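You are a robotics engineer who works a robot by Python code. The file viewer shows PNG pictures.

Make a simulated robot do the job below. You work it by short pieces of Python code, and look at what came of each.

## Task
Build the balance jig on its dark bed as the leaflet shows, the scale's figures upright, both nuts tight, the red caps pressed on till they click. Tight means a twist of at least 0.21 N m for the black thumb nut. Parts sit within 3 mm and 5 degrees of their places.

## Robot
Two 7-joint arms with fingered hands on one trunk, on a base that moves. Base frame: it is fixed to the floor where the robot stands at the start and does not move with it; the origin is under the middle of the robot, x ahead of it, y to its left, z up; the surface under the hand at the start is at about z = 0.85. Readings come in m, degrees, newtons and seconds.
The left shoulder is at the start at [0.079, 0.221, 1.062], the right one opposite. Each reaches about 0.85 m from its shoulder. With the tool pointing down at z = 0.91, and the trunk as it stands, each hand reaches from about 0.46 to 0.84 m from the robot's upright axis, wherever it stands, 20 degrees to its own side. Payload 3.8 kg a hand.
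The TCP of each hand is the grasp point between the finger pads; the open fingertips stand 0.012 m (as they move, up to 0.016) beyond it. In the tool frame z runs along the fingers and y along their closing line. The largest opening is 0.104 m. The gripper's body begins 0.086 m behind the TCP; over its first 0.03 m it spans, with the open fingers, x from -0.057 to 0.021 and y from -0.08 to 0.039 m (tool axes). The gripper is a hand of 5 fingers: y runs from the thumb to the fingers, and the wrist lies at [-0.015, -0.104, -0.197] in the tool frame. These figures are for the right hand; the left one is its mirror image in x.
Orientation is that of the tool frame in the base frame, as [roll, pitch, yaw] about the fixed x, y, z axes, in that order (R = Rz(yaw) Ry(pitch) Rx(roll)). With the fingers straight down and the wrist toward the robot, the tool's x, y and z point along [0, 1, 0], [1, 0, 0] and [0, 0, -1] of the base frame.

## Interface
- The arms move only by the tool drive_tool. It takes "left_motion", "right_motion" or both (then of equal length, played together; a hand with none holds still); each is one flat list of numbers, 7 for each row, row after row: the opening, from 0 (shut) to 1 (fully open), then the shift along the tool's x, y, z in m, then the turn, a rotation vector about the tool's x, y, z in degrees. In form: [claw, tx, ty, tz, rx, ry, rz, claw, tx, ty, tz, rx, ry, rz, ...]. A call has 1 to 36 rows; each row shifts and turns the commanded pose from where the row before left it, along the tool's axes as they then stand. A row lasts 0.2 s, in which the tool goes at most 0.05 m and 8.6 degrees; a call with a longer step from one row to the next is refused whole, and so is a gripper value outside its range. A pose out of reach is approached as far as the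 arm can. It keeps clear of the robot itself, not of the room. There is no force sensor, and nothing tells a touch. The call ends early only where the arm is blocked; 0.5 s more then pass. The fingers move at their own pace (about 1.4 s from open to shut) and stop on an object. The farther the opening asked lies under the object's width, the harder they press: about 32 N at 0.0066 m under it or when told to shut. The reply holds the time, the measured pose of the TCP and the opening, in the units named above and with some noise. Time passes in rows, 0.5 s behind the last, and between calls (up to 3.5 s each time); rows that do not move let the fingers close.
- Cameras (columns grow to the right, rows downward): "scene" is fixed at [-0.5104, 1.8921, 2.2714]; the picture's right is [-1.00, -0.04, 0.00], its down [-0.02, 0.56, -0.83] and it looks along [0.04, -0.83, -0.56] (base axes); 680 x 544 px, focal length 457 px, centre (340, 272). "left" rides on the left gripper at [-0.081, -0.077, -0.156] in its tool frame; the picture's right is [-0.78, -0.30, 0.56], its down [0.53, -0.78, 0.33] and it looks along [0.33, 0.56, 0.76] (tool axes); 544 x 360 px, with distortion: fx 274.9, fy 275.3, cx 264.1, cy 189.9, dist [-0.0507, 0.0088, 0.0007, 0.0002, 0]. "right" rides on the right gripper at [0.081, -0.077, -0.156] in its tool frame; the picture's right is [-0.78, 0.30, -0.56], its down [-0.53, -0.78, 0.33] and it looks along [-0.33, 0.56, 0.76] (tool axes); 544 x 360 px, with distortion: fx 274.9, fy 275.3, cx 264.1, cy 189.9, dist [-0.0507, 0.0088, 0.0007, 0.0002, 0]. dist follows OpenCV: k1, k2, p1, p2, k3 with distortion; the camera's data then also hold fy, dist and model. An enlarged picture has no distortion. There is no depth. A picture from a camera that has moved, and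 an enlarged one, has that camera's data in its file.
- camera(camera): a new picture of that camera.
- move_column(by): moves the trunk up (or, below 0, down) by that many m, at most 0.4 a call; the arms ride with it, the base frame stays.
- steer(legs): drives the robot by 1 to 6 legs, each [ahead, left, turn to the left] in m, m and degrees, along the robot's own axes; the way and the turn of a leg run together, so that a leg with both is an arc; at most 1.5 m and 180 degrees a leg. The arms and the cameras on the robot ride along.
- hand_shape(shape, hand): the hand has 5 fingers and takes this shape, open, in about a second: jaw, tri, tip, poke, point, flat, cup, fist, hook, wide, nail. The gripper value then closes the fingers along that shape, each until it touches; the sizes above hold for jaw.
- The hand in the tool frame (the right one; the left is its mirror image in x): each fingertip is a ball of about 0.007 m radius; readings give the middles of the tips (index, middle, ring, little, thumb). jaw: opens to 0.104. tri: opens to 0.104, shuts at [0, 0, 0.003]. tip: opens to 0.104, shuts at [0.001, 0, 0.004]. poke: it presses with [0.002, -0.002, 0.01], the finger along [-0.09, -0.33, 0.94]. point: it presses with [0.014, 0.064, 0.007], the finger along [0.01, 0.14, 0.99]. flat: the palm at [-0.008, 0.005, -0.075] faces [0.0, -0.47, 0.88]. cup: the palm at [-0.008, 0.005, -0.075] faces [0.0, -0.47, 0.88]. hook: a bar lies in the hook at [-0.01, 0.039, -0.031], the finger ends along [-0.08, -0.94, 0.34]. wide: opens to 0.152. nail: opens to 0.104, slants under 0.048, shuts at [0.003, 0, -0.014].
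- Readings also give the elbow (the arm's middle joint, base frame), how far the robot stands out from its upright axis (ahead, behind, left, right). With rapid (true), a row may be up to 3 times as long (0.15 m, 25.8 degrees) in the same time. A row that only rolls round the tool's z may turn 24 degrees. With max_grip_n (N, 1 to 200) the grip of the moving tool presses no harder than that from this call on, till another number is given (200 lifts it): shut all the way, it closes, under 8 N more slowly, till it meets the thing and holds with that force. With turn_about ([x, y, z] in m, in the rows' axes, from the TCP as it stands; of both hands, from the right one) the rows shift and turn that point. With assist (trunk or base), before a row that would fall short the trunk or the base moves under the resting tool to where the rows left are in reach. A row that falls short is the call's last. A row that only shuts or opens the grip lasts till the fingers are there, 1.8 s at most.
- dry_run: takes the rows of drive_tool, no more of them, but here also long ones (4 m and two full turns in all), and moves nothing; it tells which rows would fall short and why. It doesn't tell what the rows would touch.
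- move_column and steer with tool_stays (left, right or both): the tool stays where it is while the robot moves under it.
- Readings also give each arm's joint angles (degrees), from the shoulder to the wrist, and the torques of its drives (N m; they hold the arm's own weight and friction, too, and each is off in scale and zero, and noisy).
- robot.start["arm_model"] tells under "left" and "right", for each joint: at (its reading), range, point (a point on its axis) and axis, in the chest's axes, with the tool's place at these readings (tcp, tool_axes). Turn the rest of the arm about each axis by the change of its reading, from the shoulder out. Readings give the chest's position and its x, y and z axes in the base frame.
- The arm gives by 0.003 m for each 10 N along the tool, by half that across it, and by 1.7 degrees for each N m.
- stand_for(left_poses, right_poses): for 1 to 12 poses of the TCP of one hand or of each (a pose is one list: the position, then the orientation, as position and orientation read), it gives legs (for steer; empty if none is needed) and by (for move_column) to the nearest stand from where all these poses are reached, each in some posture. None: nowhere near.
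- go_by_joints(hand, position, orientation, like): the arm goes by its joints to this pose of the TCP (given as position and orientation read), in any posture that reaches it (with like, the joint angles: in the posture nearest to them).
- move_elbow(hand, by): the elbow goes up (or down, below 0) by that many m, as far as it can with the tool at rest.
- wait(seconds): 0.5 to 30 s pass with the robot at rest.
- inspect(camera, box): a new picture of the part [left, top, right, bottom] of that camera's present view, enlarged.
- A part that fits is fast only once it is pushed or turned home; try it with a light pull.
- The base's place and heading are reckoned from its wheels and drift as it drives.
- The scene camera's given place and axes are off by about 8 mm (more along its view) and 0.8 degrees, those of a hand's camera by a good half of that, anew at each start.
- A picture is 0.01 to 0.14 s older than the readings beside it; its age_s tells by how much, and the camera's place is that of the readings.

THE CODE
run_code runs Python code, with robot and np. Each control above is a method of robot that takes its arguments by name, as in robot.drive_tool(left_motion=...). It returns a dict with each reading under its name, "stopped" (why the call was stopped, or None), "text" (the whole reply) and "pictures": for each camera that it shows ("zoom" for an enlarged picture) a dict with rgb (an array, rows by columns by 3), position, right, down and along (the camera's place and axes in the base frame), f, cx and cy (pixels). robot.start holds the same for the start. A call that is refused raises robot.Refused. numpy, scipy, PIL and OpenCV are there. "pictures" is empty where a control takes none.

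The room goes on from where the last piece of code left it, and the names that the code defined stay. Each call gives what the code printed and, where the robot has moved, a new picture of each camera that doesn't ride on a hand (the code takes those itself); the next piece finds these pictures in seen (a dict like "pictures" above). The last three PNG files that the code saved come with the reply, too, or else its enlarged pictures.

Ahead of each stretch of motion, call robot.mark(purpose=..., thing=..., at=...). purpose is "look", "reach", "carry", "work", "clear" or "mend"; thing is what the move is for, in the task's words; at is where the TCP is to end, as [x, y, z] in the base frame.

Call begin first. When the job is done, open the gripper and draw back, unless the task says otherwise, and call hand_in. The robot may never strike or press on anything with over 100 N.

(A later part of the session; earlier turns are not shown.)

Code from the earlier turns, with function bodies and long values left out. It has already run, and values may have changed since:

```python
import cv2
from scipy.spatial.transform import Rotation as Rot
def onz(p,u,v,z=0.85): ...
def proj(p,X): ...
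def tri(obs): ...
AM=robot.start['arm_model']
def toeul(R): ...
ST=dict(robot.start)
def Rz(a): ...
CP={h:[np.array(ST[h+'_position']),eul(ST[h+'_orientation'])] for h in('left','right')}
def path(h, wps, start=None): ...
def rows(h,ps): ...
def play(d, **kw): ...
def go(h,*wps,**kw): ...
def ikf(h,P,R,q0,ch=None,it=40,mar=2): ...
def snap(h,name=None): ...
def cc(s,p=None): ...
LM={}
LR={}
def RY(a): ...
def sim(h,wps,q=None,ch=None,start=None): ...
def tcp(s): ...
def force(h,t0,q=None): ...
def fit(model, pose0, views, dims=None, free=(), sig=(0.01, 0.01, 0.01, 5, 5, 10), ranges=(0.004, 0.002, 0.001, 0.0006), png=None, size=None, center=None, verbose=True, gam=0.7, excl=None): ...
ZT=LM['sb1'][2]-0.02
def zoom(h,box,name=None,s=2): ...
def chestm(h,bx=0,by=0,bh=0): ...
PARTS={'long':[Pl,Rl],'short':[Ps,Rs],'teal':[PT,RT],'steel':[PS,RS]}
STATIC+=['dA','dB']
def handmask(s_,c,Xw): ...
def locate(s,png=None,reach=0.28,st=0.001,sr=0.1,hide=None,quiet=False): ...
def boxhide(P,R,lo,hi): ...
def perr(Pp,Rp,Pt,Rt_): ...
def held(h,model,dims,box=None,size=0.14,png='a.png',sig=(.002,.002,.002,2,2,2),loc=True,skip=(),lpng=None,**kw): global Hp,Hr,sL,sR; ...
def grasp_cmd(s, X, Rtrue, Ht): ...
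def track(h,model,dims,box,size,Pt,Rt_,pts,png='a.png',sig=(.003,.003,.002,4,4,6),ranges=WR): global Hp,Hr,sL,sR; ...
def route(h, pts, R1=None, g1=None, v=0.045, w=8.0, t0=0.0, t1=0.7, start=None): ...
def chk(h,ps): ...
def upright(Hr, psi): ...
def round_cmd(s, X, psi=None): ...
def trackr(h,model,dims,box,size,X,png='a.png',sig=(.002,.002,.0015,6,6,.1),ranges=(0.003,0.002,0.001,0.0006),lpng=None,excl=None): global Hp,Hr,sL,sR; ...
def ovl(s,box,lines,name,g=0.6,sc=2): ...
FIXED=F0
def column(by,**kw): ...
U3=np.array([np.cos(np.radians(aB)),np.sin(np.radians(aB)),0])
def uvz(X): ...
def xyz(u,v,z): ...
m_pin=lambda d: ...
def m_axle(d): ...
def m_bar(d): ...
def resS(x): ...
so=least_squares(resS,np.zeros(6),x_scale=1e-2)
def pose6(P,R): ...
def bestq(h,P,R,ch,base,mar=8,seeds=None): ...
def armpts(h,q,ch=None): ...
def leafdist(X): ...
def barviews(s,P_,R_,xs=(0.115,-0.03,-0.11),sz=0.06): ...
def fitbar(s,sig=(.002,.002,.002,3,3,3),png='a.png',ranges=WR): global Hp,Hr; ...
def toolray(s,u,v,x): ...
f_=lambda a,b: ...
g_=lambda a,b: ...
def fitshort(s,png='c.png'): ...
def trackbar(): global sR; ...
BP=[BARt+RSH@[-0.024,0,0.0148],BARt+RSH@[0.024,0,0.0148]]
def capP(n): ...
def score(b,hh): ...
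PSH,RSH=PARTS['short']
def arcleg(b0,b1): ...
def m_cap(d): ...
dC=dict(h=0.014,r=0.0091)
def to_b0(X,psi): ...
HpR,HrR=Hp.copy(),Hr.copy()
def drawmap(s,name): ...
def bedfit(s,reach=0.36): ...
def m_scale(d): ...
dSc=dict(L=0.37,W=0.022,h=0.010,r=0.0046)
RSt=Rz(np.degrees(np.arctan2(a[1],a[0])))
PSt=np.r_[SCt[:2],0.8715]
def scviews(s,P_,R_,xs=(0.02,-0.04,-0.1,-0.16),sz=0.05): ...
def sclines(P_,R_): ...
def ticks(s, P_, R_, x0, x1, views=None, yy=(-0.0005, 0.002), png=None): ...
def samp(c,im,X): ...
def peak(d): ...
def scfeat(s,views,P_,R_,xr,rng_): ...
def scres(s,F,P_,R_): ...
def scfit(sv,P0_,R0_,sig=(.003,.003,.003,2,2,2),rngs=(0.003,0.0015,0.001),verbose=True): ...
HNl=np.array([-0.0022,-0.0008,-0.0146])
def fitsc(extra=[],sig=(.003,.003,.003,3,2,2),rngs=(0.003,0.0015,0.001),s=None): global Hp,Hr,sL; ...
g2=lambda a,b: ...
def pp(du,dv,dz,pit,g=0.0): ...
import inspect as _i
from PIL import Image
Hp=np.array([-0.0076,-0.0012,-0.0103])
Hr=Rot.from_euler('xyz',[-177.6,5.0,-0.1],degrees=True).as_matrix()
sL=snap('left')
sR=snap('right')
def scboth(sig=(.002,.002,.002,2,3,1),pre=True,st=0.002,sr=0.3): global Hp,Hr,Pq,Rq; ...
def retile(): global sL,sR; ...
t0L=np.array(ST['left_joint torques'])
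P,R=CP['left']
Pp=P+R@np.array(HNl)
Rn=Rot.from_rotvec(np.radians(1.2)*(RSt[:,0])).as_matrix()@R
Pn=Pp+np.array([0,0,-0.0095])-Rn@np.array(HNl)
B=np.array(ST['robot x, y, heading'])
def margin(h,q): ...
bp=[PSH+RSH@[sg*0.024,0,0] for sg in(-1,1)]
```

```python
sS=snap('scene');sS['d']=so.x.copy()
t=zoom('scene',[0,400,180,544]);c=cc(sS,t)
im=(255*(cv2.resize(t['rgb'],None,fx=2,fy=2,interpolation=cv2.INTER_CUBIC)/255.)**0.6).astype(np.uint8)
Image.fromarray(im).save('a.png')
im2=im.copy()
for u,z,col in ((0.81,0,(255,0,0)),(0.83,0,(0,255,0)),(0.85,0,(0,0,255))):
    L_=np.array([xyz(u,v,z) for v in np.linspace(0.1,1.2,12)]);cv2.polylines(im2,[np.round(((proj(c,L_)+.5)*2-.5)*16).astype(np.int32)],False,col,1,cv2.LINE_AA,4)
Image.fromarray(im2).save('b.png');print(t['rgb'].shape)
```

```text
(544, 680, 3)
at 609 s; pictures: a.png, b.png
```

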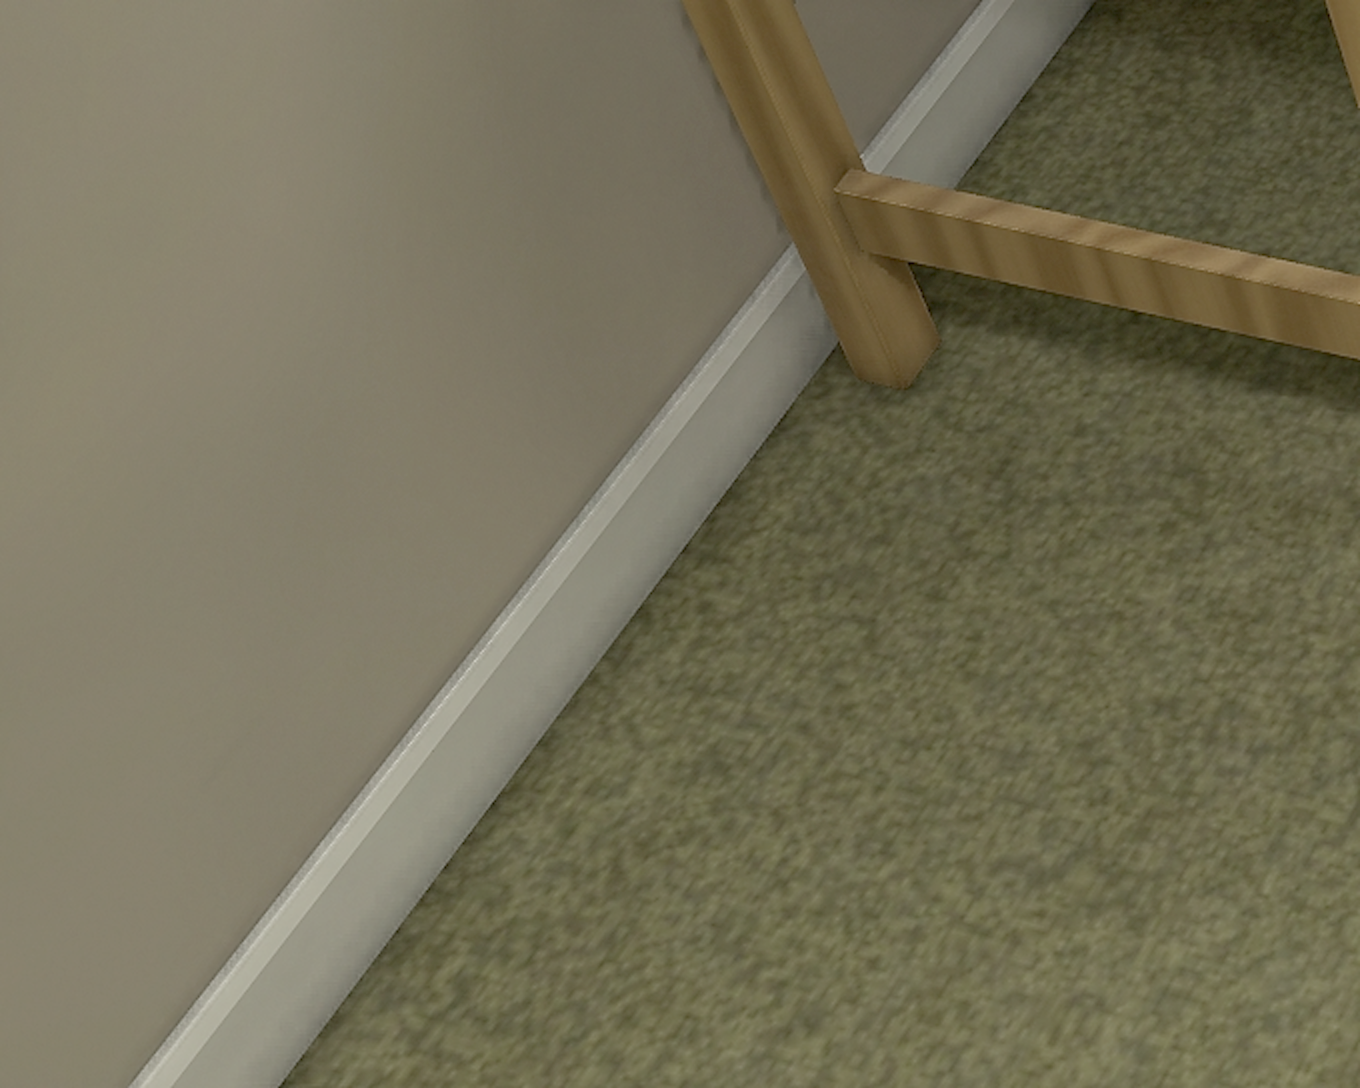

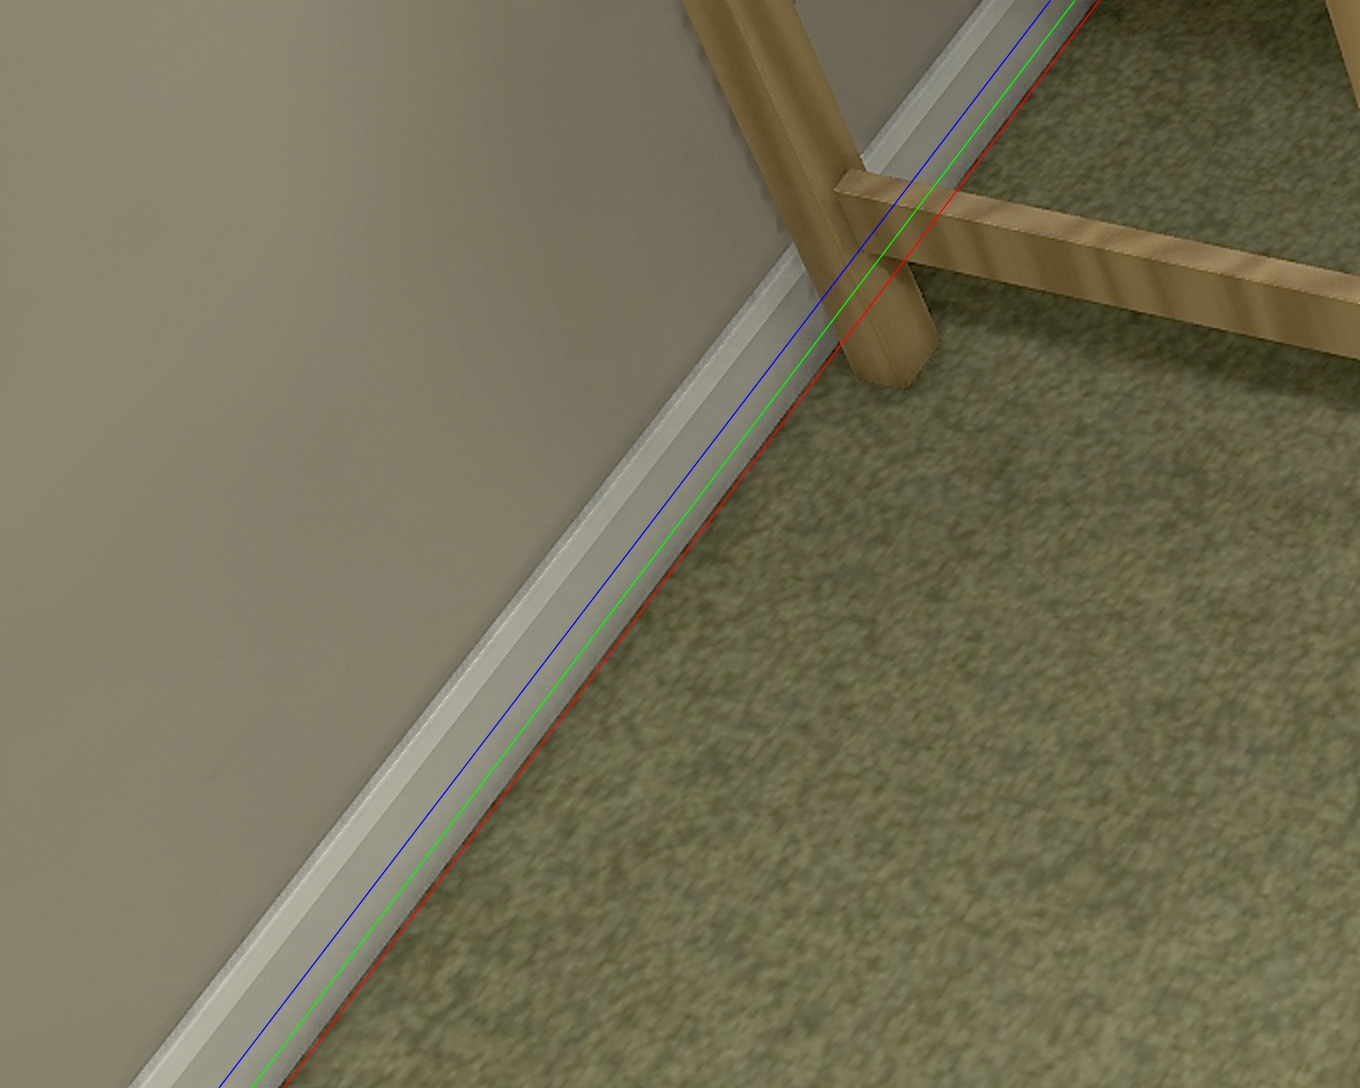

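```python
P,R=CP['left']
PS2=-38
Xc=LM['c2'].copy();Ph=np.array([Xc[0],Xc[1],ZT+0.007])-RY(PS2)@np.array(HNl)
print(Ph)
p0=path('left',[dict(d=[0,0,0.001],g=0.275,jump=True,n=2),dict(d=[0,0,0.012],n=1),dict(d=[0,0,0.025],n=1)])
st=p0[-1]
hov=Ph+np.array([0,-0.004,0.035])-0.010*U3
p1=route('left',[(xyz(0.275,0.02,0.945),-12),(xyz(0.45,0.10,0.95),-22),(xyz(0.66,0.195,0.915),-34),(hov,PS2)],R1=RY(PS2),start=st,v=0.048)
print([np.round(uvz(p[0]),3).tolist() for p in p0+p1])
chk('left',p0+p1+path('left',[dict(P=Ph+[0.003,0,-0.004],n=2)],start=p1[-1]))
```

```text
[0.7997 0.0894 0.8421]
[[0.259, 0.01, 0.864], [0.259, 0.01, 0.864], [0.259, 0.01, 0.876], [0.259, 0.01, 0.901], [0.27, 0.017, 0.941], [0.307, 0.036, 0.948], [0.348, 0.055, 0.949], [0.39, 0.073, 0.95], [0.433, 0.092, 0.95], [0.476, 0.112, 0.949], [0.519, 0.132, 0.945], [0.562, 0.152, 0.938], [0.604, 0.172, 0.928], [0.645, 0.189, 0.919], [0.686, 0.205, 0.908], [0.724, 0.218, 0.893], [0.76, 0.23, 0.877]]
19 rows: every row is in reach
left
at 609 s; pictures: scene
```

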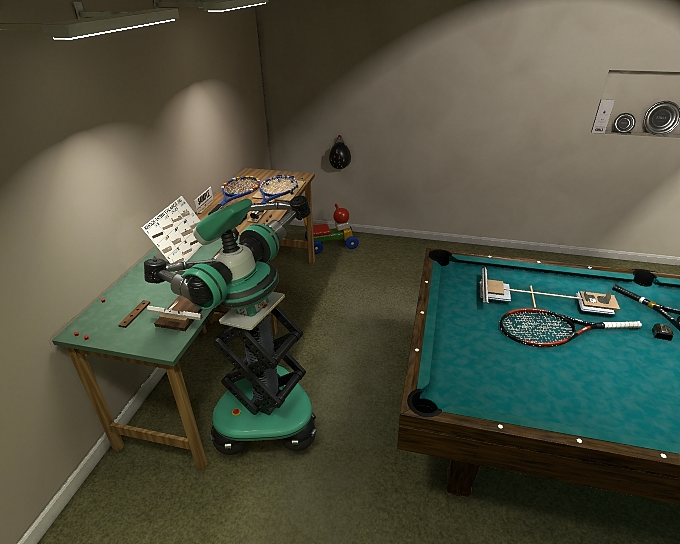

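```python
robot.mark(purpose='clear',thing='orange scale',at=[float(x) for x in p0[-1][0]])
play({'left':p0})
retile()
hd=boxhide(PSt,RSt,[-0.19,-0.015,-0.004],[0.19,0.015,0.014])
locate(sL,hide=hd,st=0.002,sr=0.3);locate(sR,hide=hd,st=0.001,sr=0.15,reach=0.33)
Pq,Rq=scfit([(sL,scviews(sL,PSt,RSt),(-0.165,0.02)),(sR,scviews(sR,PSt,RSt,xs=(-0.05,-0.11,-0.165)),(-0.18,-0.04))],PSt,RSt,sig=(.002,.002,.002,1,1,1))
perr(Pq,Rq,PSt,RSt)
ovl(sL,[130,20,544,330],sclines(Pq,Rq),'a.png');uv=proj(cc(sR),Pq+Rq@[-0.16,0,0])[0];ovl(sR,[max(0,uv[0]-75),uv[1]-50,max(0,uv[0]-75)+150,uv[1]+50],sclines(Pq,Rq),'b.png')
```

```text
left t 611.1 P [ 0.2559 -0.0365  0.9025] o [179.5, 5.2, 79.1] err mm [-0.9  1.5  1.2] deg [-0.2 -0.1 -0.1] w 0.0278 q [100.0, 1.0, -100.0, 122.0, 57.0, -104.0, 135.0]
  located: tcp [ 0.2575 -0.0336  0.9018] shift [0.2 2.  0.9] -cmd [0.7 4.3 0.5] deg [ 0.09 -0.27  0.19] 6 tiles
  located: tcp [ 0.2231 -0.3211  0.9756] shift [ 2.6  2.8 -1.1] -cmd [ 1.4  2.2 -1.4] deg [ 0.03 -0.26  0.38] 6 tiles
   left {'t': (35, -0.02, 0.04), 'f': (38, -0.07, 0.07), 'n': (36, 0.04, 0.04), 'b': (36, 0.16, 0.16)}
   right {'t': (18, 0.01, 0.08), 'f': (23, -0.09, 0.09), 'n': (21, -0.07, 0.07), 'b': (22, 0.01, 0.03)}
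ERR mm [0.6 0.1 0.9] deg [0.08 0.24 0.04]
at 611 s; pictures: scene, a.png, b.png
```

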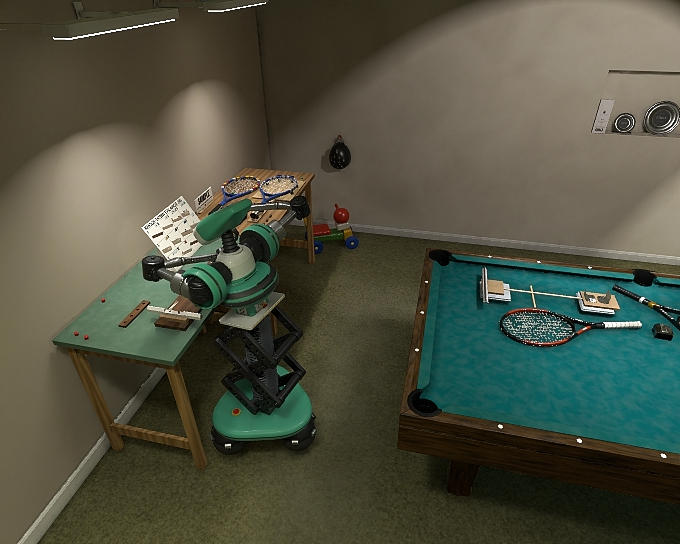

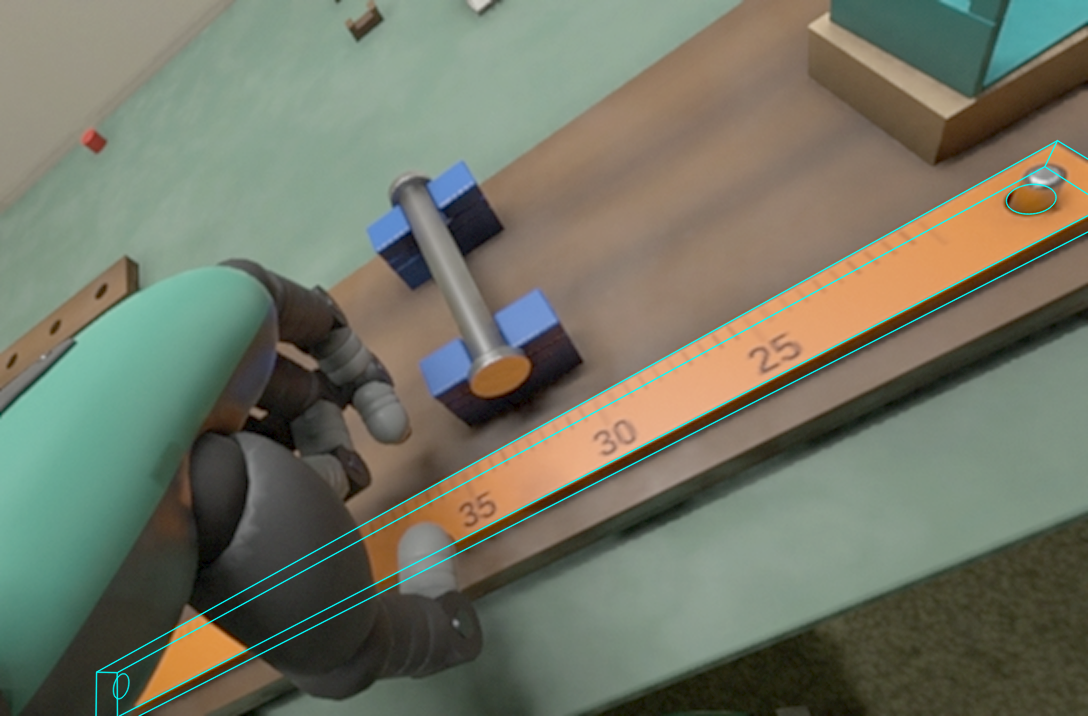

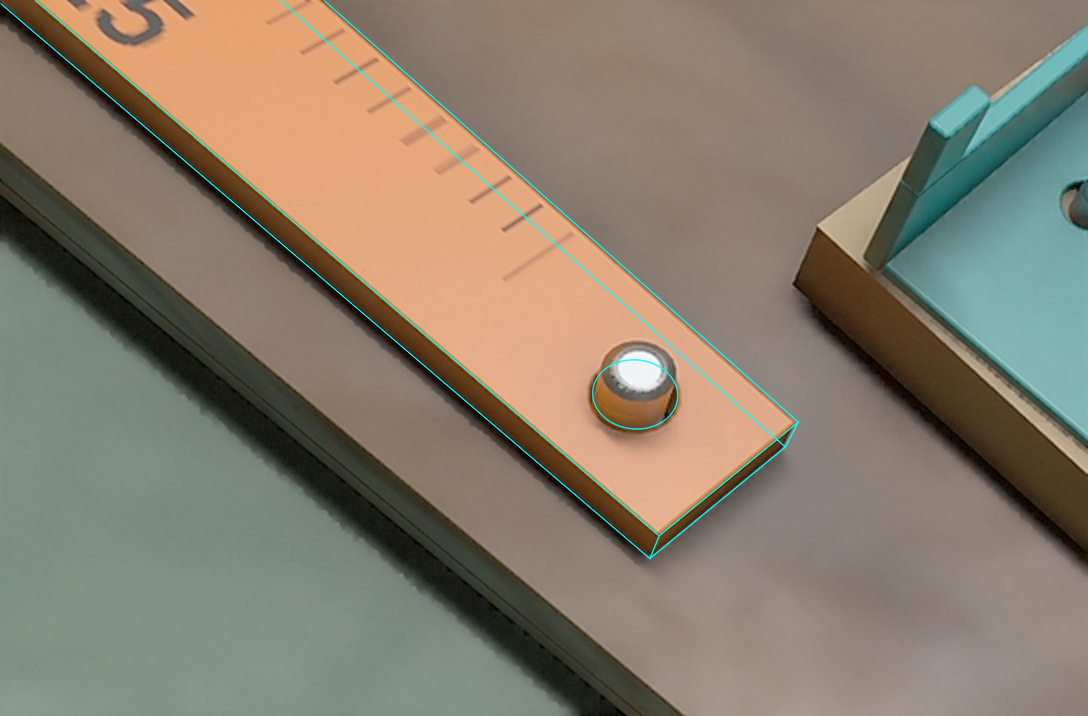

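```python
PARTS['scale']=(np.array([Pq[0],Pq[1],0.8718]),Rz(toeul(Rq)[2]));FIXED['scale']=(m_scale,dSc)
hov=Ph+np.array([0,-0.004,0.030])-0.010*U3
p1=route('left',[(xyz(0.275,0.02,0.945),-12),(xyz(0.45,0.10,0.95),-22),(xyz(0.66,0.195,0.915),-34),(hov+[0,0,0.008]-0.015*U3,PS2)],R1=RY(PS2),v=0.048)
p1+=path('left',[dict(P=hov,n=1)],start=p1[-1])
robot.mark(purpose='reach',thing='red cap',at=[float(x) for x in Ph])
if chk('left',p1): play({'left':p1})
sL=snap('left');Image.fromarray(sL['p']['rgb']).resize((1088,720),Image.LANCZOS).save('b.png')
Pc2,Rc2,_=fit(m_cap,(LM['c2']-[0,0,0.014],np.eye(3)),[sL],dC,sig=(.005,.005,.0007,.5,.5,.1),ranges=(0.006,0.003,0.002,0.001,0.0006),png='a.png',excl=handmask,size=0.04)
print(Pc2,(Pc2-LM['c2'])*1000,tcp(sL)[0]-CP['left'][0])
```

```text
14 rows: every row is in reach
left 
left t 614.6 P [0.7906 0.086  0.8721] o [179.9, 0.1, 52.0] err mm [ 0.7 -1.2  0. ] deg [-0.1 -0.   0. ] w 0.0278 q [91.0, 24.0, -92.0, 38.0, 90.0, -45.0, -0.0]
fit P [0.7972 0.0822 0.85  ] rpy [ 0.02 -0.26 -0.  ] moved mm [-0.5 -6.   0.2] deg [ 0.  -0.3 -0. ] sd [0.2  0.05 0.3 ] [0.23 0.23 0.06] {}
[0.7972 0.0822 0.85  ] [ -0.5309  -5.9544 -13.8225] [ 0.0006 -0.0013  0.0003]
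at 615 s; pictures: scene, b.png, a.png
```

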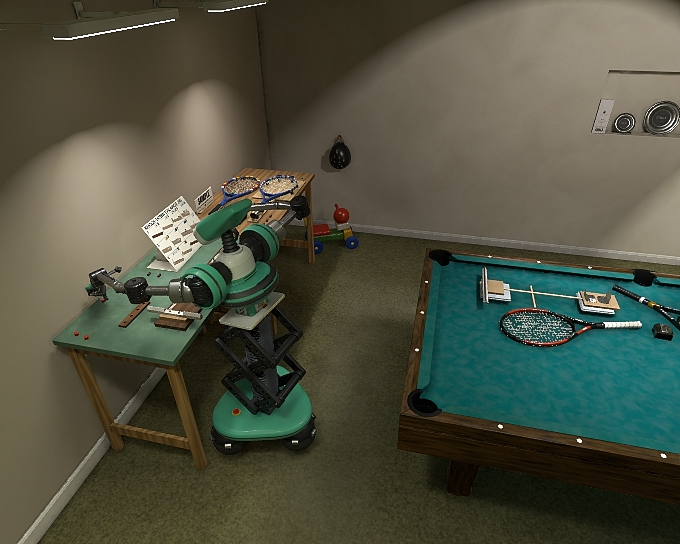

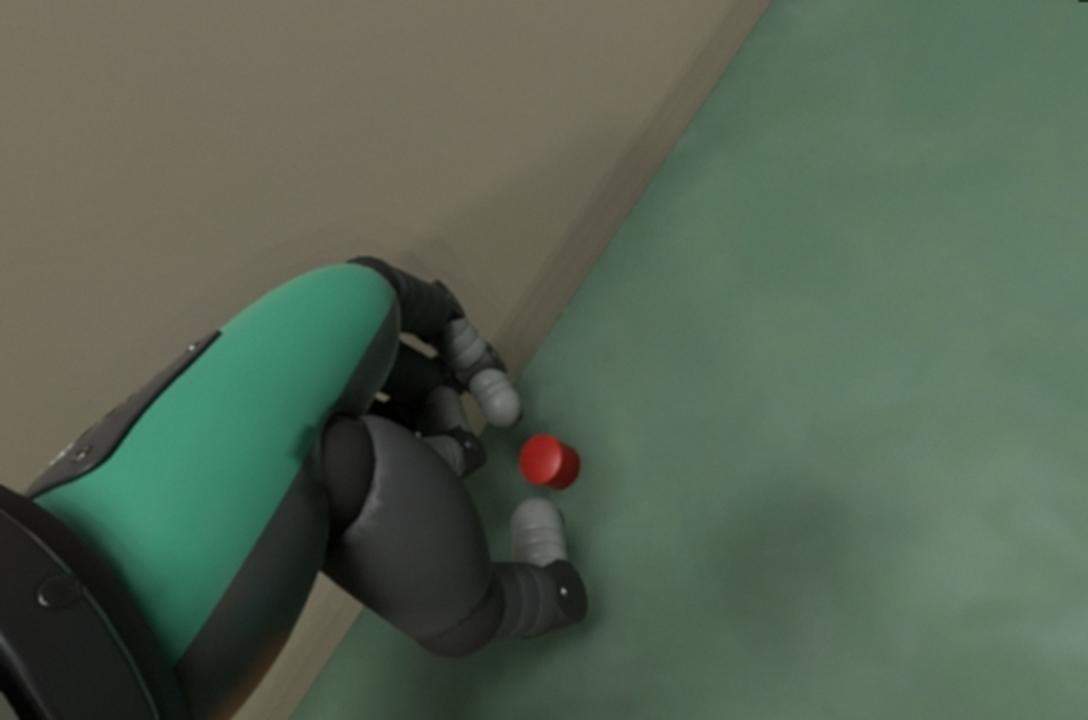

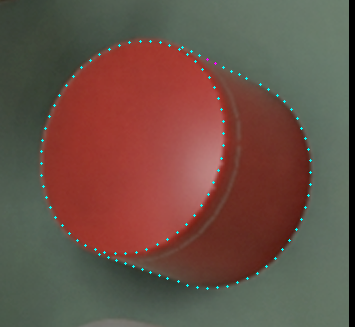

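```python
Xc=Pc2.copy()
Pg,Rg=grasp_cmd(sL,Xc+[0,0,0.0075],RY(PS2),HNl);print(Pg,Pg-CP['left'][0])
t0L=np.array(ST['left_joint torques'])
go('left',dict(P=Pg+[0,0,0.016],R=Rg,n=1),dict(P=Pg,n=2))
def capat(h,X0,png='a.png',sz=.0007):
    s=snap(h);Pk,Rk,_=fit(m_cap,(X0,np.eye(3)),[s],dC,sig=(.003,.003,sz,.5,.5,.1),ranges=(0.003,0.002,0.001,0.0006),png=png,excl=handmask,size=0.04,verbose=False)
    P,R=tcp(s);tips=np.array(ST[h+'_fingertips'])[[0,4]];print('cap',Pk,'in tool mm',(R.T@(Pk-P)*1000).round(1),'tips',(tips*1000).round(1).tolist(),'mid',(tips.mean(0)*1000).round(1));return s,Pk
sL,Pk=capat('left',Xc);print(force('left',t0L))
Image.fromarray(sL['p']['rgb']).resize((1088,720),Image.LANCZOS).save('b.png')
```

```text
[0.7986 0.0847 0.8426] [ 0.0087 -0.0025 -0.0295]
left t 615.5 P [0.7981 0.0854 0.8439] o [179.9, 0.1, 52.1] err mm [-0.5  0.7  1.3] deg [-0.3 -0.   0.2] w 0.0285 q [88.0, 17.0, -88.0, 24.0, 93.0, -44.0, -10.0]
cap [0.7954 0.0835 0.8494] in tool mm [-2.5 -1.6 -6.1] tips [[-1.6, 21.4, -13.8], [-2.1, -21.7, -15.0]] mid [ -1.8  -0.2 -14.4]
[-1.5383  0.5264  0.0174]
at 616 s; pictures: scene, a.png, b.png
```

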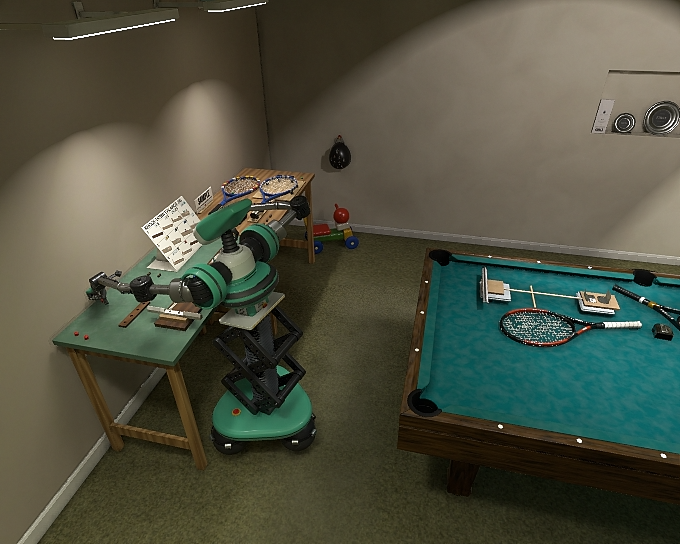

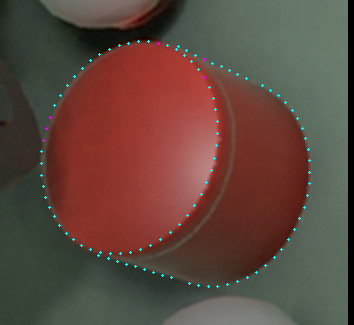

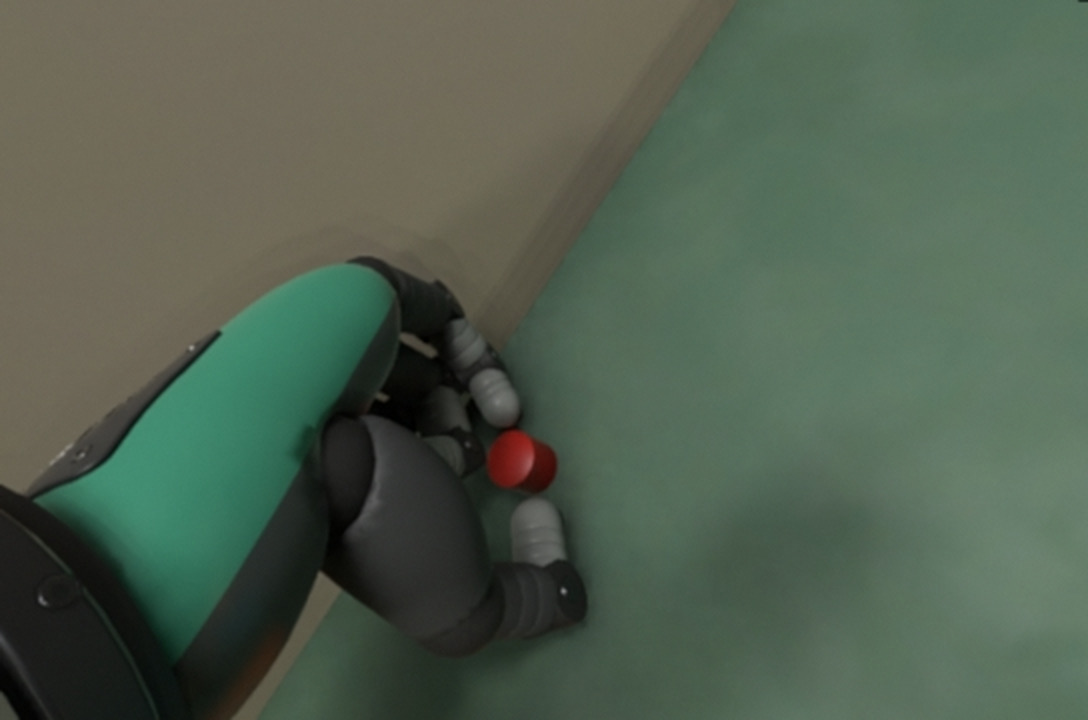

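```python
P,R=CP['left']
go('left',dict(d=R@[-0.0002,-0.0006,0.0008],n=1),dict(d=[0,0,0],n=1,g=0.0,jump=True),dict(d=[0,0,0],n=2,g=0.0),max_grip_n=6)
def capin(h,Hp0=None,Hr0=None,png='a.png',sig=(.002,.002,.0015,4,4,.1),s=None):
    global Hp,Hr
    s=s or snap(h);P,R=tcp(s);Hp0=Hp if Hp0 is None else Hp0;Hr0=Hr if Hr0 is None else Hr0
    Pk,Rk,_=fit(m_cap,(P+R@Hp0,R@Hr0),[s],dC,sig=sig,ranges=(0.003,0.002,0.001,0.0006),png=png,excl=handmask,size=0.04,verbose=False)
    Hp,Hr=R.T@(Pk-P),R.T@Rk;tips=np.array(ST[h+'_fingertips'])[[0,4]]
    print('in hand mm',(Hp*1000).round(1),'axis',Hr[:,2].round(3),'tips',(tips*1000).round(1).tolist(),'world',Pk,Rk[:,2].round(3));return s,Pk,Rk
print(ST['left_width'],ST['left_fingertips'])
if ST['left_width']>0.009:
    robot.mark(purpose='carry',thing='red cap',at=[float(x) for x in bp[0][:2]]+[0.9])
    go('left',dict(d=[0,0,0.008],n=1),dict(d=np.array([0,0,0.010])-0.003*U3,n=1))
    sL,Pk,Rk=capin('left',np.array([-0.0024,-0.001,-0.0068]),RY(0).T@Rz(-90))
```

```text
left t 617.0 P [0.7981 0.0852 0.8434] o [179.9, 0.0, 51.9] err mm [0.1 0.3 1.6] deg [-0.2 -0.1 -0. ] w 0.0135 q [88.0, 17.0, -88.0, 24.0, 93.0, -44.0, -10.0]
0.0135 [[-0.0021, 0.0132, -0.0144], [0.0097, -0.0035, -0.0497], [0.0251, -0.0071, -0.0579], [0.0362, -0.008, -0.0644], [-0.0027, -0.0157, -0.0157]]
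left t 618.0 P [0.7966 0.0849 0.8599] o [-180.0, 0.1, 52.0] err mm [ 1.5 -0.5  0.1] deg [-0.2  0.1  0.1] w 0.0122 q [90.0, 21.0, -89.0, 31.0, 91.0, -45.0, -5.0]
in hand mm [-2.8 -1.5 -7.5] axis [-0.002  0.035 -0.999] tips [[-3.9, 12.6, -14.2], [-2.7, -15.7, -15.7]] world [0.7935 0.0837 0.8685] [ 0.026 -0.022  0.999]
at 618 s; pictures: scene, a.png
```

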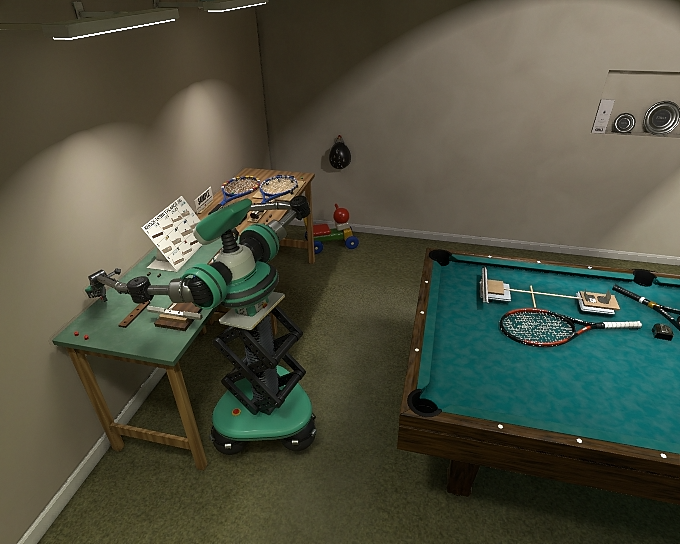

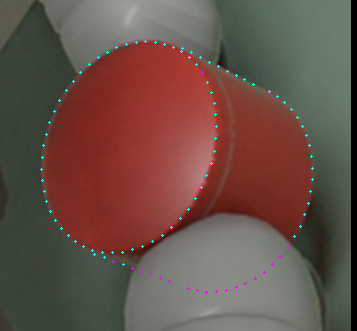

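```python
HpL,HrL=Hp.copy(),Hr.copy();STATIC.remove('c2')
print(ST['right_fingertips'],ST['right_joint angles'],AM['right']['range'])
for hh in (0.15,0.165,0.18):
    ch=chestm(hh,B[0],B[1],B[2]);print('h',hh)
    for h,n,X,z,pss in (('right','pS2',LM['pS2'],0.872,(-140,-125,-110,-100,-90,-75,-60)),('left','c1',LM['c1'],0.841,(-30,-15,0,15)),('left','bp0',bp[0],0.897,(-120,-110,-100.6))):
        o=[]
        for a in pss:
            b=bestq(h,np.array([X[0],X[1],z]),RY(a),ch,B,mar=3);o.append((a,None if b is None else (round(b[0]),b[1].round().tolist())))
        print('  ',n,*o,sep='\n      ')
```

```text
[[0.0031, 0.0121, -0.013], [-0.0079, -0.002, -0.0584], [-0.0249, -0.0045, -0.0652], [-0.0366, -0.0048, -0.0699], [0.0023, -0.0151, -0.0153]] [55.4, 114.1, -51.6, 124.8, 112.7, -43.7, -16.9] [[-66.0, 170.0], [-23.0, 147.0], [-147.0, 147.0], [2.0, 144.0], [-164.0, 164.0], [-115.0, 115.0], [-172.0, 172.0]]
h 0.15
  
      pS2
      (-140, None)
      (-125, (4, [76.0, 55.0, -99.0, 119.0, 62.0, -111.0, 168.0]))
      (-110, (12, [90.0, 55.0, -116.0, 124.0, 58.0, -103.0, 160.0]))
      (-100, (15, [91.0, 57.0, -118.0, 128.0, 52.0, -100.0, 153.0]))
      (-90, (13, [80.0, 62.0, -107.0, 131.0, 41.0, -101.0, 141.0]))
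      (-75, (9, [93.0, 65.0, -123.0, 135.0, 35.0, -91.0, 132.0]))
      (-60, (6, [83.0, 74.0, -114.0, 138.0, 25.0, -83.0, 114.0]))
  
      c1
      (-30, (24, [76.0, 40.0, -98.0, 26.0, 124.0, -36.0, -35.0]))
      (-15, (38, [80.0, 45.0, -108.0, 40.0, 102.0, -29.0, 5.0]))
      (0, (43, [70.0, 45.0, -81.0, 45.0, 63.0, -40.0, 36.0]))
      (15, (42, [70.0, 43.0, -81.0, 44.0, 51.0, -48.0, 57.0]))
  
      bp0
      (-120, (13, [100.0, 82.0, -124.0, 131.0, 107.0, -46.0, -63.0]))
      (-110, (9, [101.0, 86.0, -125.0, 135.0, 100.0, -42.0, -51.0]))
      (-100.6, (6, [65.0, 89.0, -91.0, 138.0, 91.0, -39.0, -38.0]))
h 0.165
  
      pS2
      (-140, None)
      (-125, (5, [72.0, 53.0, -98.0, 116.0, 60.0, -110.0, 167.0]))
      (-110, (11, [87.0, 53.0, -117.0, 121.0, 57.0, -101.0, 161.0]))
      (-100, (17, [89.0, 55.0, -119.0, 125.0, 51.0, -98.0, 153.0]))
      (-90, (16, [90.0, 58.0, -122.0, 128.0, 44.0, -95.0, 146.0]))
      (-75, (12, [90.0, 63.0, -124.0, 132.0, 34.0, -89.0, 133.0]))
      (-60, (9, [73.0, 73.0, -108.0, 135.0, 23.0, -82.0, 114.0]))
  
      c1
      (-30, None)
      (-15, (30, [68.0, 41.0, -81.0, 32.0, 87.0, -34.0, -1.0]))
      (0, (36, [76.0, 41.0, -104.0, 38.0, 80.0, -32.0, 35.0]))
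      (15, (35, [75.0, 38.0, -100.0, 37.0, 64.0, -41.0, 58.0]))
  
      bp0
      (-120, (15, [66.0, 82.0, -92.0, 129.0, 103.0, -49.0, -63.0]))
      (-110, (12, [100.0, 83.0, -128.0, 132.0, 100.0, -39.0, -53.0]))
      (-100.6, (9, [64.0, 87.0, -93.0, 135.0, 89.0, -37.0, -39.0]))
h 0.18
  
      pS2
      (-140, None)
      (-125, (6, [69.0, 52.0, -98.0, 113.0, 58.0, -109.0, 166.0]))
      (-110, (11, [85.0, 51.0, -118.0, 119.0, 57.0, -99.0, 161.0]))
      (-100, (18, [86.0, 53.0, -120.0, 122.0, 50.0, -96.0, 154.0]))
      (-90, (19, [87.0, 56.0, -123.0, 125.0, 43.0, -93.0, 147.0]))
      (-75, (15, [88.0, 61.0, -125.0, 129.0, 33.0, -87.0, 134.0]))
      (-60, (12, [70.0, 71.0, -107.0, 132.0, 21.0, -81.0, 115.0]))
  
      c1
      (-30, None)
      (-15, None)
      (0, (26, [73.0, 36.0, -107.0, 28.0, 89.0, -30.0, 28.0]))
      (15, (25, [74.0, 32.0, -109.0, 27.0, 77.0, -36.0, 54.0]))
  
      bp0
      (-120, (18, [65.0, 79.0, -93.0, 126.0, 103.0, -47.0, -64.0]))
      (-110, (15, [99.0, 80.0, -131.0, 129.0, 101.0, -36.0, -54.0]))
      (-100.6, (12, [62.0, 85.0, -94.0, 132.0, 89.0, -36.0, -40.0]))
at 618 s; pictures: none, as the robot has not moved
```

```python
ps=path('left',[dict(P=xyz(0.60,0.26,0.868),R=RY(-58),v=0.035)])
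if chk('left',ps):
    play({'left':ps})
    column(0.09)
    sL,Pk,Rk=capin('left',HpL,HrL);HpL,HrL=Hp.copy(),Hr.copy()
    sR,Pk,Rk=capin('right',HpR,HrR,png='b.png');HpR,HrR=Hp.copy(),Hr.copy()
```

```text
5 rows: every row is in reach
left 
left t 619.6 P [0.6383 0.1454 0.8701] o [179.7, 0.1, 32.1] err mm [ 0.8 -0.3  2.1] deg [-0.3 -0.1  0.1] w 0.0121 q [94.0, 59.0, -97.0, 94.0, 85.0, -42.0, 3.0]
left moved [-1.9 -0.3 86.2] now [0.6364 0.1451 0.9563] q [59.0, 50.0, -56.0, 86.0, 72.0, -58.0, -5.0]
right moved [-0.9 -1.  89.2] now [ 0.2208 -0.3246  1.0651] q [48.0, 108.0, -49.0, 120.0, 108.0, -46.0, -14.0]
621.3 [-0.315, 0.141] [0.0006, 0.1896, 1.2454]
in hand mm [-2.3 -1.  -6.6] axis [ 0.003  0.038 -0.999] tips [[-3.9, 12.6, -14.2], [-2.7, -15.7, -15.7]] world [0.6333 0.145  0.9627] [ 0.029 -0.027  0.999]
in hand mm [ 1.9 -1.1 -6.8] axis [-0.01   0.046 -0.999] tips [[3.1, 12.1, -13.0], [2.3, -15.1, -15.3]] world [ 0.2198 -0.3229  1.0711] [ 0.048 -0.011  0.999]
at 621 s; pictures: scene, a.png, b.png
```

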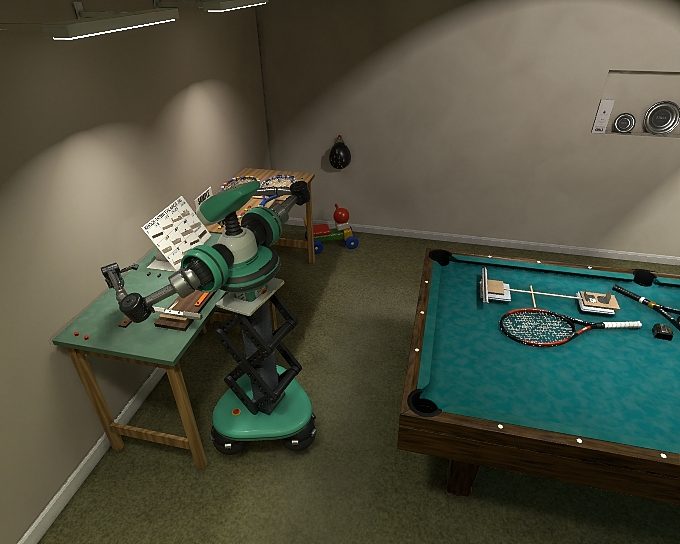

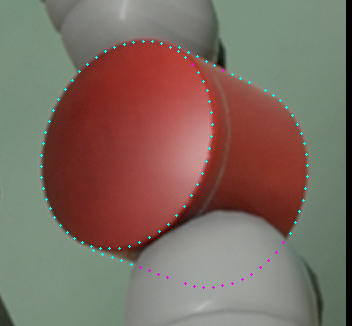

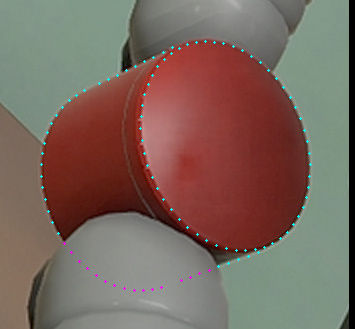

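```python
def capcmd(X,psi,Hp_,Hr_):
    R=upright(Hr_,psi);return np.array(X)-R@Hp_,R
BARP=[PARTS['bar'][0]+PARTS['bar'][1]@[sg*0.024,0,0] for sg in(1,-1)];print(bp,BARP)
ZB=0.9065;ZS=0.8816
PL,RL=capcmd([bp[0][0],bp[0][1],ZB+0.011+0.016],-100.6,HpL,HrL)
pl=route('left',[(xyz(0.42,0.29,0.955),-90),(PL+[0.01,0,0.015],-100.6),(PL,-100.6)],R1=RL,v=0.04)
PR,RR=capcmd([LM['pS2'][0],LM['pS2'][1],0.893+0.016],-100.6,HpR,HrR)
pr=route('right',[(xyz(0.265,-0.21,0.99),-70),(PR+[0,0,0.03],-98),(PR,-100.6)],R1=RR,v=0.04)
for h,p in(('left',pl),('right',pr)):
    p2=p+path(h,[dict(d=[0,0,-0.032],n=2)],start=p[-1]);print(len(p2),robot.dry_run(**{h+'_motion':rows(h,p2)})['text'][:700])
    q=np.array(ST[h+'_joint angles'])
    for P_,R_,g in p2: q,e=ikf(h,P_,R_,q);print('   ',q.round().tolist(),round(e,4))
```

```text
[array([0.341 , 0.2326, 0.8717]), array([0.3882, 0.224 , 0.8717])] [array([0.341 , 0.2328, 0.8917]), array([0.3882, 0.2238, 0.8917])]
11 every row is in reach
left fingertips at the last pose, as now bent (base frame): [[0.338, 0.221, 0.909], [0.353, 0.236, 0.954], [0.37, 0.234, 0.961], [0.382, 0.233, 0.966], [0.344, 0.248, 0.909]]
    [56.0, 54.0, -56.0, 92.0, 77.0, -57.0, -11.0] 0.0
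    [53.0, 59.0, -55.0, 98.0, 82.0, -57.0, -18.0] 0.0
    [50.0, 64.0, -54.0, 104.0, 87.0, -56.0, -24.0] 0.0
    [47.0, 69.0, -53.0, 111.0, 91.0, -55.0, -29.0] 0.0
    [44.0, 75.0, -53.0, 117.0, 95.0, -53.0, -34.0] 0.0
    [42.0, 80.0, -53.0, 123.0, 98.0, -50.0, -37.0] 0.0
    [39.0, 85.0, -54.0, 129.0, 100.0, -47.0, -40.0] 0.0
    [37.0, 89.0, -55.0, 135.0, 100.0, -43.0, -42.0] 0.0
    [34.0, 90.0, -58.0, 138.0, 95.0, -39.0, -41.0] 0.0001
    [33.0, 88.0, -59.0, 136.0, 93.0, -38.0, -41.0] 0.0
    [31.0, 87.0, -60.0, 134.0, 91.0, -36.0, -42.0] 0.0
17 every row is in reach
right fingertips at the last pose, as now bent (base frame): [[0.224, -0.221, 0.884], [0.216, -0.204, 0.929], [0.2, -0.198, 0.936], [0.189, -0.195, 0.941], [0.228, -0.195, 0.885]]
    [46.0, 109.0, -48.0, 124.0, 102.0, -43.0, -2.0] 0.0001
    [44.0, 111.0, -46.0, 127.0, 93.0, -41.0, 12.0] 0.0001
    [42.0, 112.0, -45.0, 130.0, 84.0, -41.0, 27.0] 0.0001
    [40.0, 111.0, -44.0, 134.0, 74.0, -44.0, 42.0] 0.0001
    [39.0, 109.0, -43.0, 136.0, 65.0, -49.0, 57.0] 0.0001
    [38.0, 106.0, -43.0, 139.0, 57.0, -57.0, 69.0] 0.0001
    [36.0, 101.0, -42.0, 140.0, 52.0, -66.0, 79.0] 0.0001
    [35.0, 95.0, -41.0, 141.0, 47.0, -76.0, 87.0] 0.0001
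    [34.0, 88.0, -41.0, 142.0, 42.0, -87.0, 94.0] 0.0001
    [34.0, 80.0, -42.0, 141.0, 38.0, -97.0, 100.0] 0.0
    [34.0, 73.0, -44.0, 140.0, 34.0, -107.0, 105.0] 0.0
    [43.0, 69.0, -55.0, 138.0, 34.0, -113.0, 114.0] 0.0002
    [68.0, 67.0, -84.0, 136.0, 43.0, -113.0, 131.0] 0.0002
    [75.0, 62.0, -95.0, 132.0, 47.0, -113.0, 142.0] 0.0001
    [72.0, 60.0, -97.0, 128.0, 45.0, -111.0, 146.0] 0.0
    [71.0, 59.0, -98.0, 126.0, 43.0, -110.0, 147.0] 0.0
    [69.0, 58.0, -99.0, 124.0, 42.0, -108.0, 147.0] 0.0
at 621 s; pictures: scene
```

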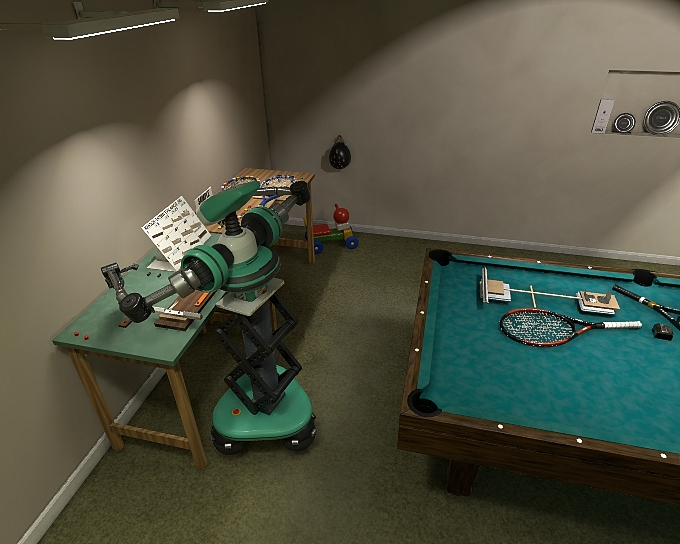

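```python
robot.mark(purpose='carry',thing='red caps',at=[float(x) for x in PL-[0,0,0.027]])
play({'left':pl,'right':pr})
retile()
Image.fromarray(sL['p']['rgb']).resize((1088,720),Image.LANCZOS).save('a.png');Image.fromarray(sR['p']['rgb']).resize((1088,720),Image.LANCZOS).save('b.png')
print(ST['left_fingertips'],ST['right_fingertips'])
```

```text
left t 624.7 P [0.3441 0.2314 0.9282] o [178.1, -0.5, -10.5] err mm [1.1 0.4 1.2] deg [ 0.2 -0.3  0.1] w 0.0119 q [32.0, 90.0, -55.0, 138.0, 94.0, -39.0, -40.0]
right t 624.7 P [ 0.2223 -0.2101  0.9029] o [177.1, 0.5, -10.7] err mm [ 0.3 -0.6  0.7] deg [-0.3 -0.  -0.1] w 0.0112 q [66.0, 60.0, -90.0, 128.0, 42.0, -114.0, 144.0]
[[-0.0039, 0.0126, -0.0142], [0.0081, -0.0028, -0.0597], [0.025, -0.0043, -0.0654], [0.0371, -0.0043, -0.0718], [-0.0027, -0.0157, -0.0157]] [[0.003, 0.0117, -0.0133], [-0.0079, -0.002, -0.0584], [-0.0249, -0.0045, -0.0652], [-0.0366, -0.0048, -0.0699], [0.0023, -0.0151, -0.0153]]
at 625 s; pictures: scene, a.png, b.png
```

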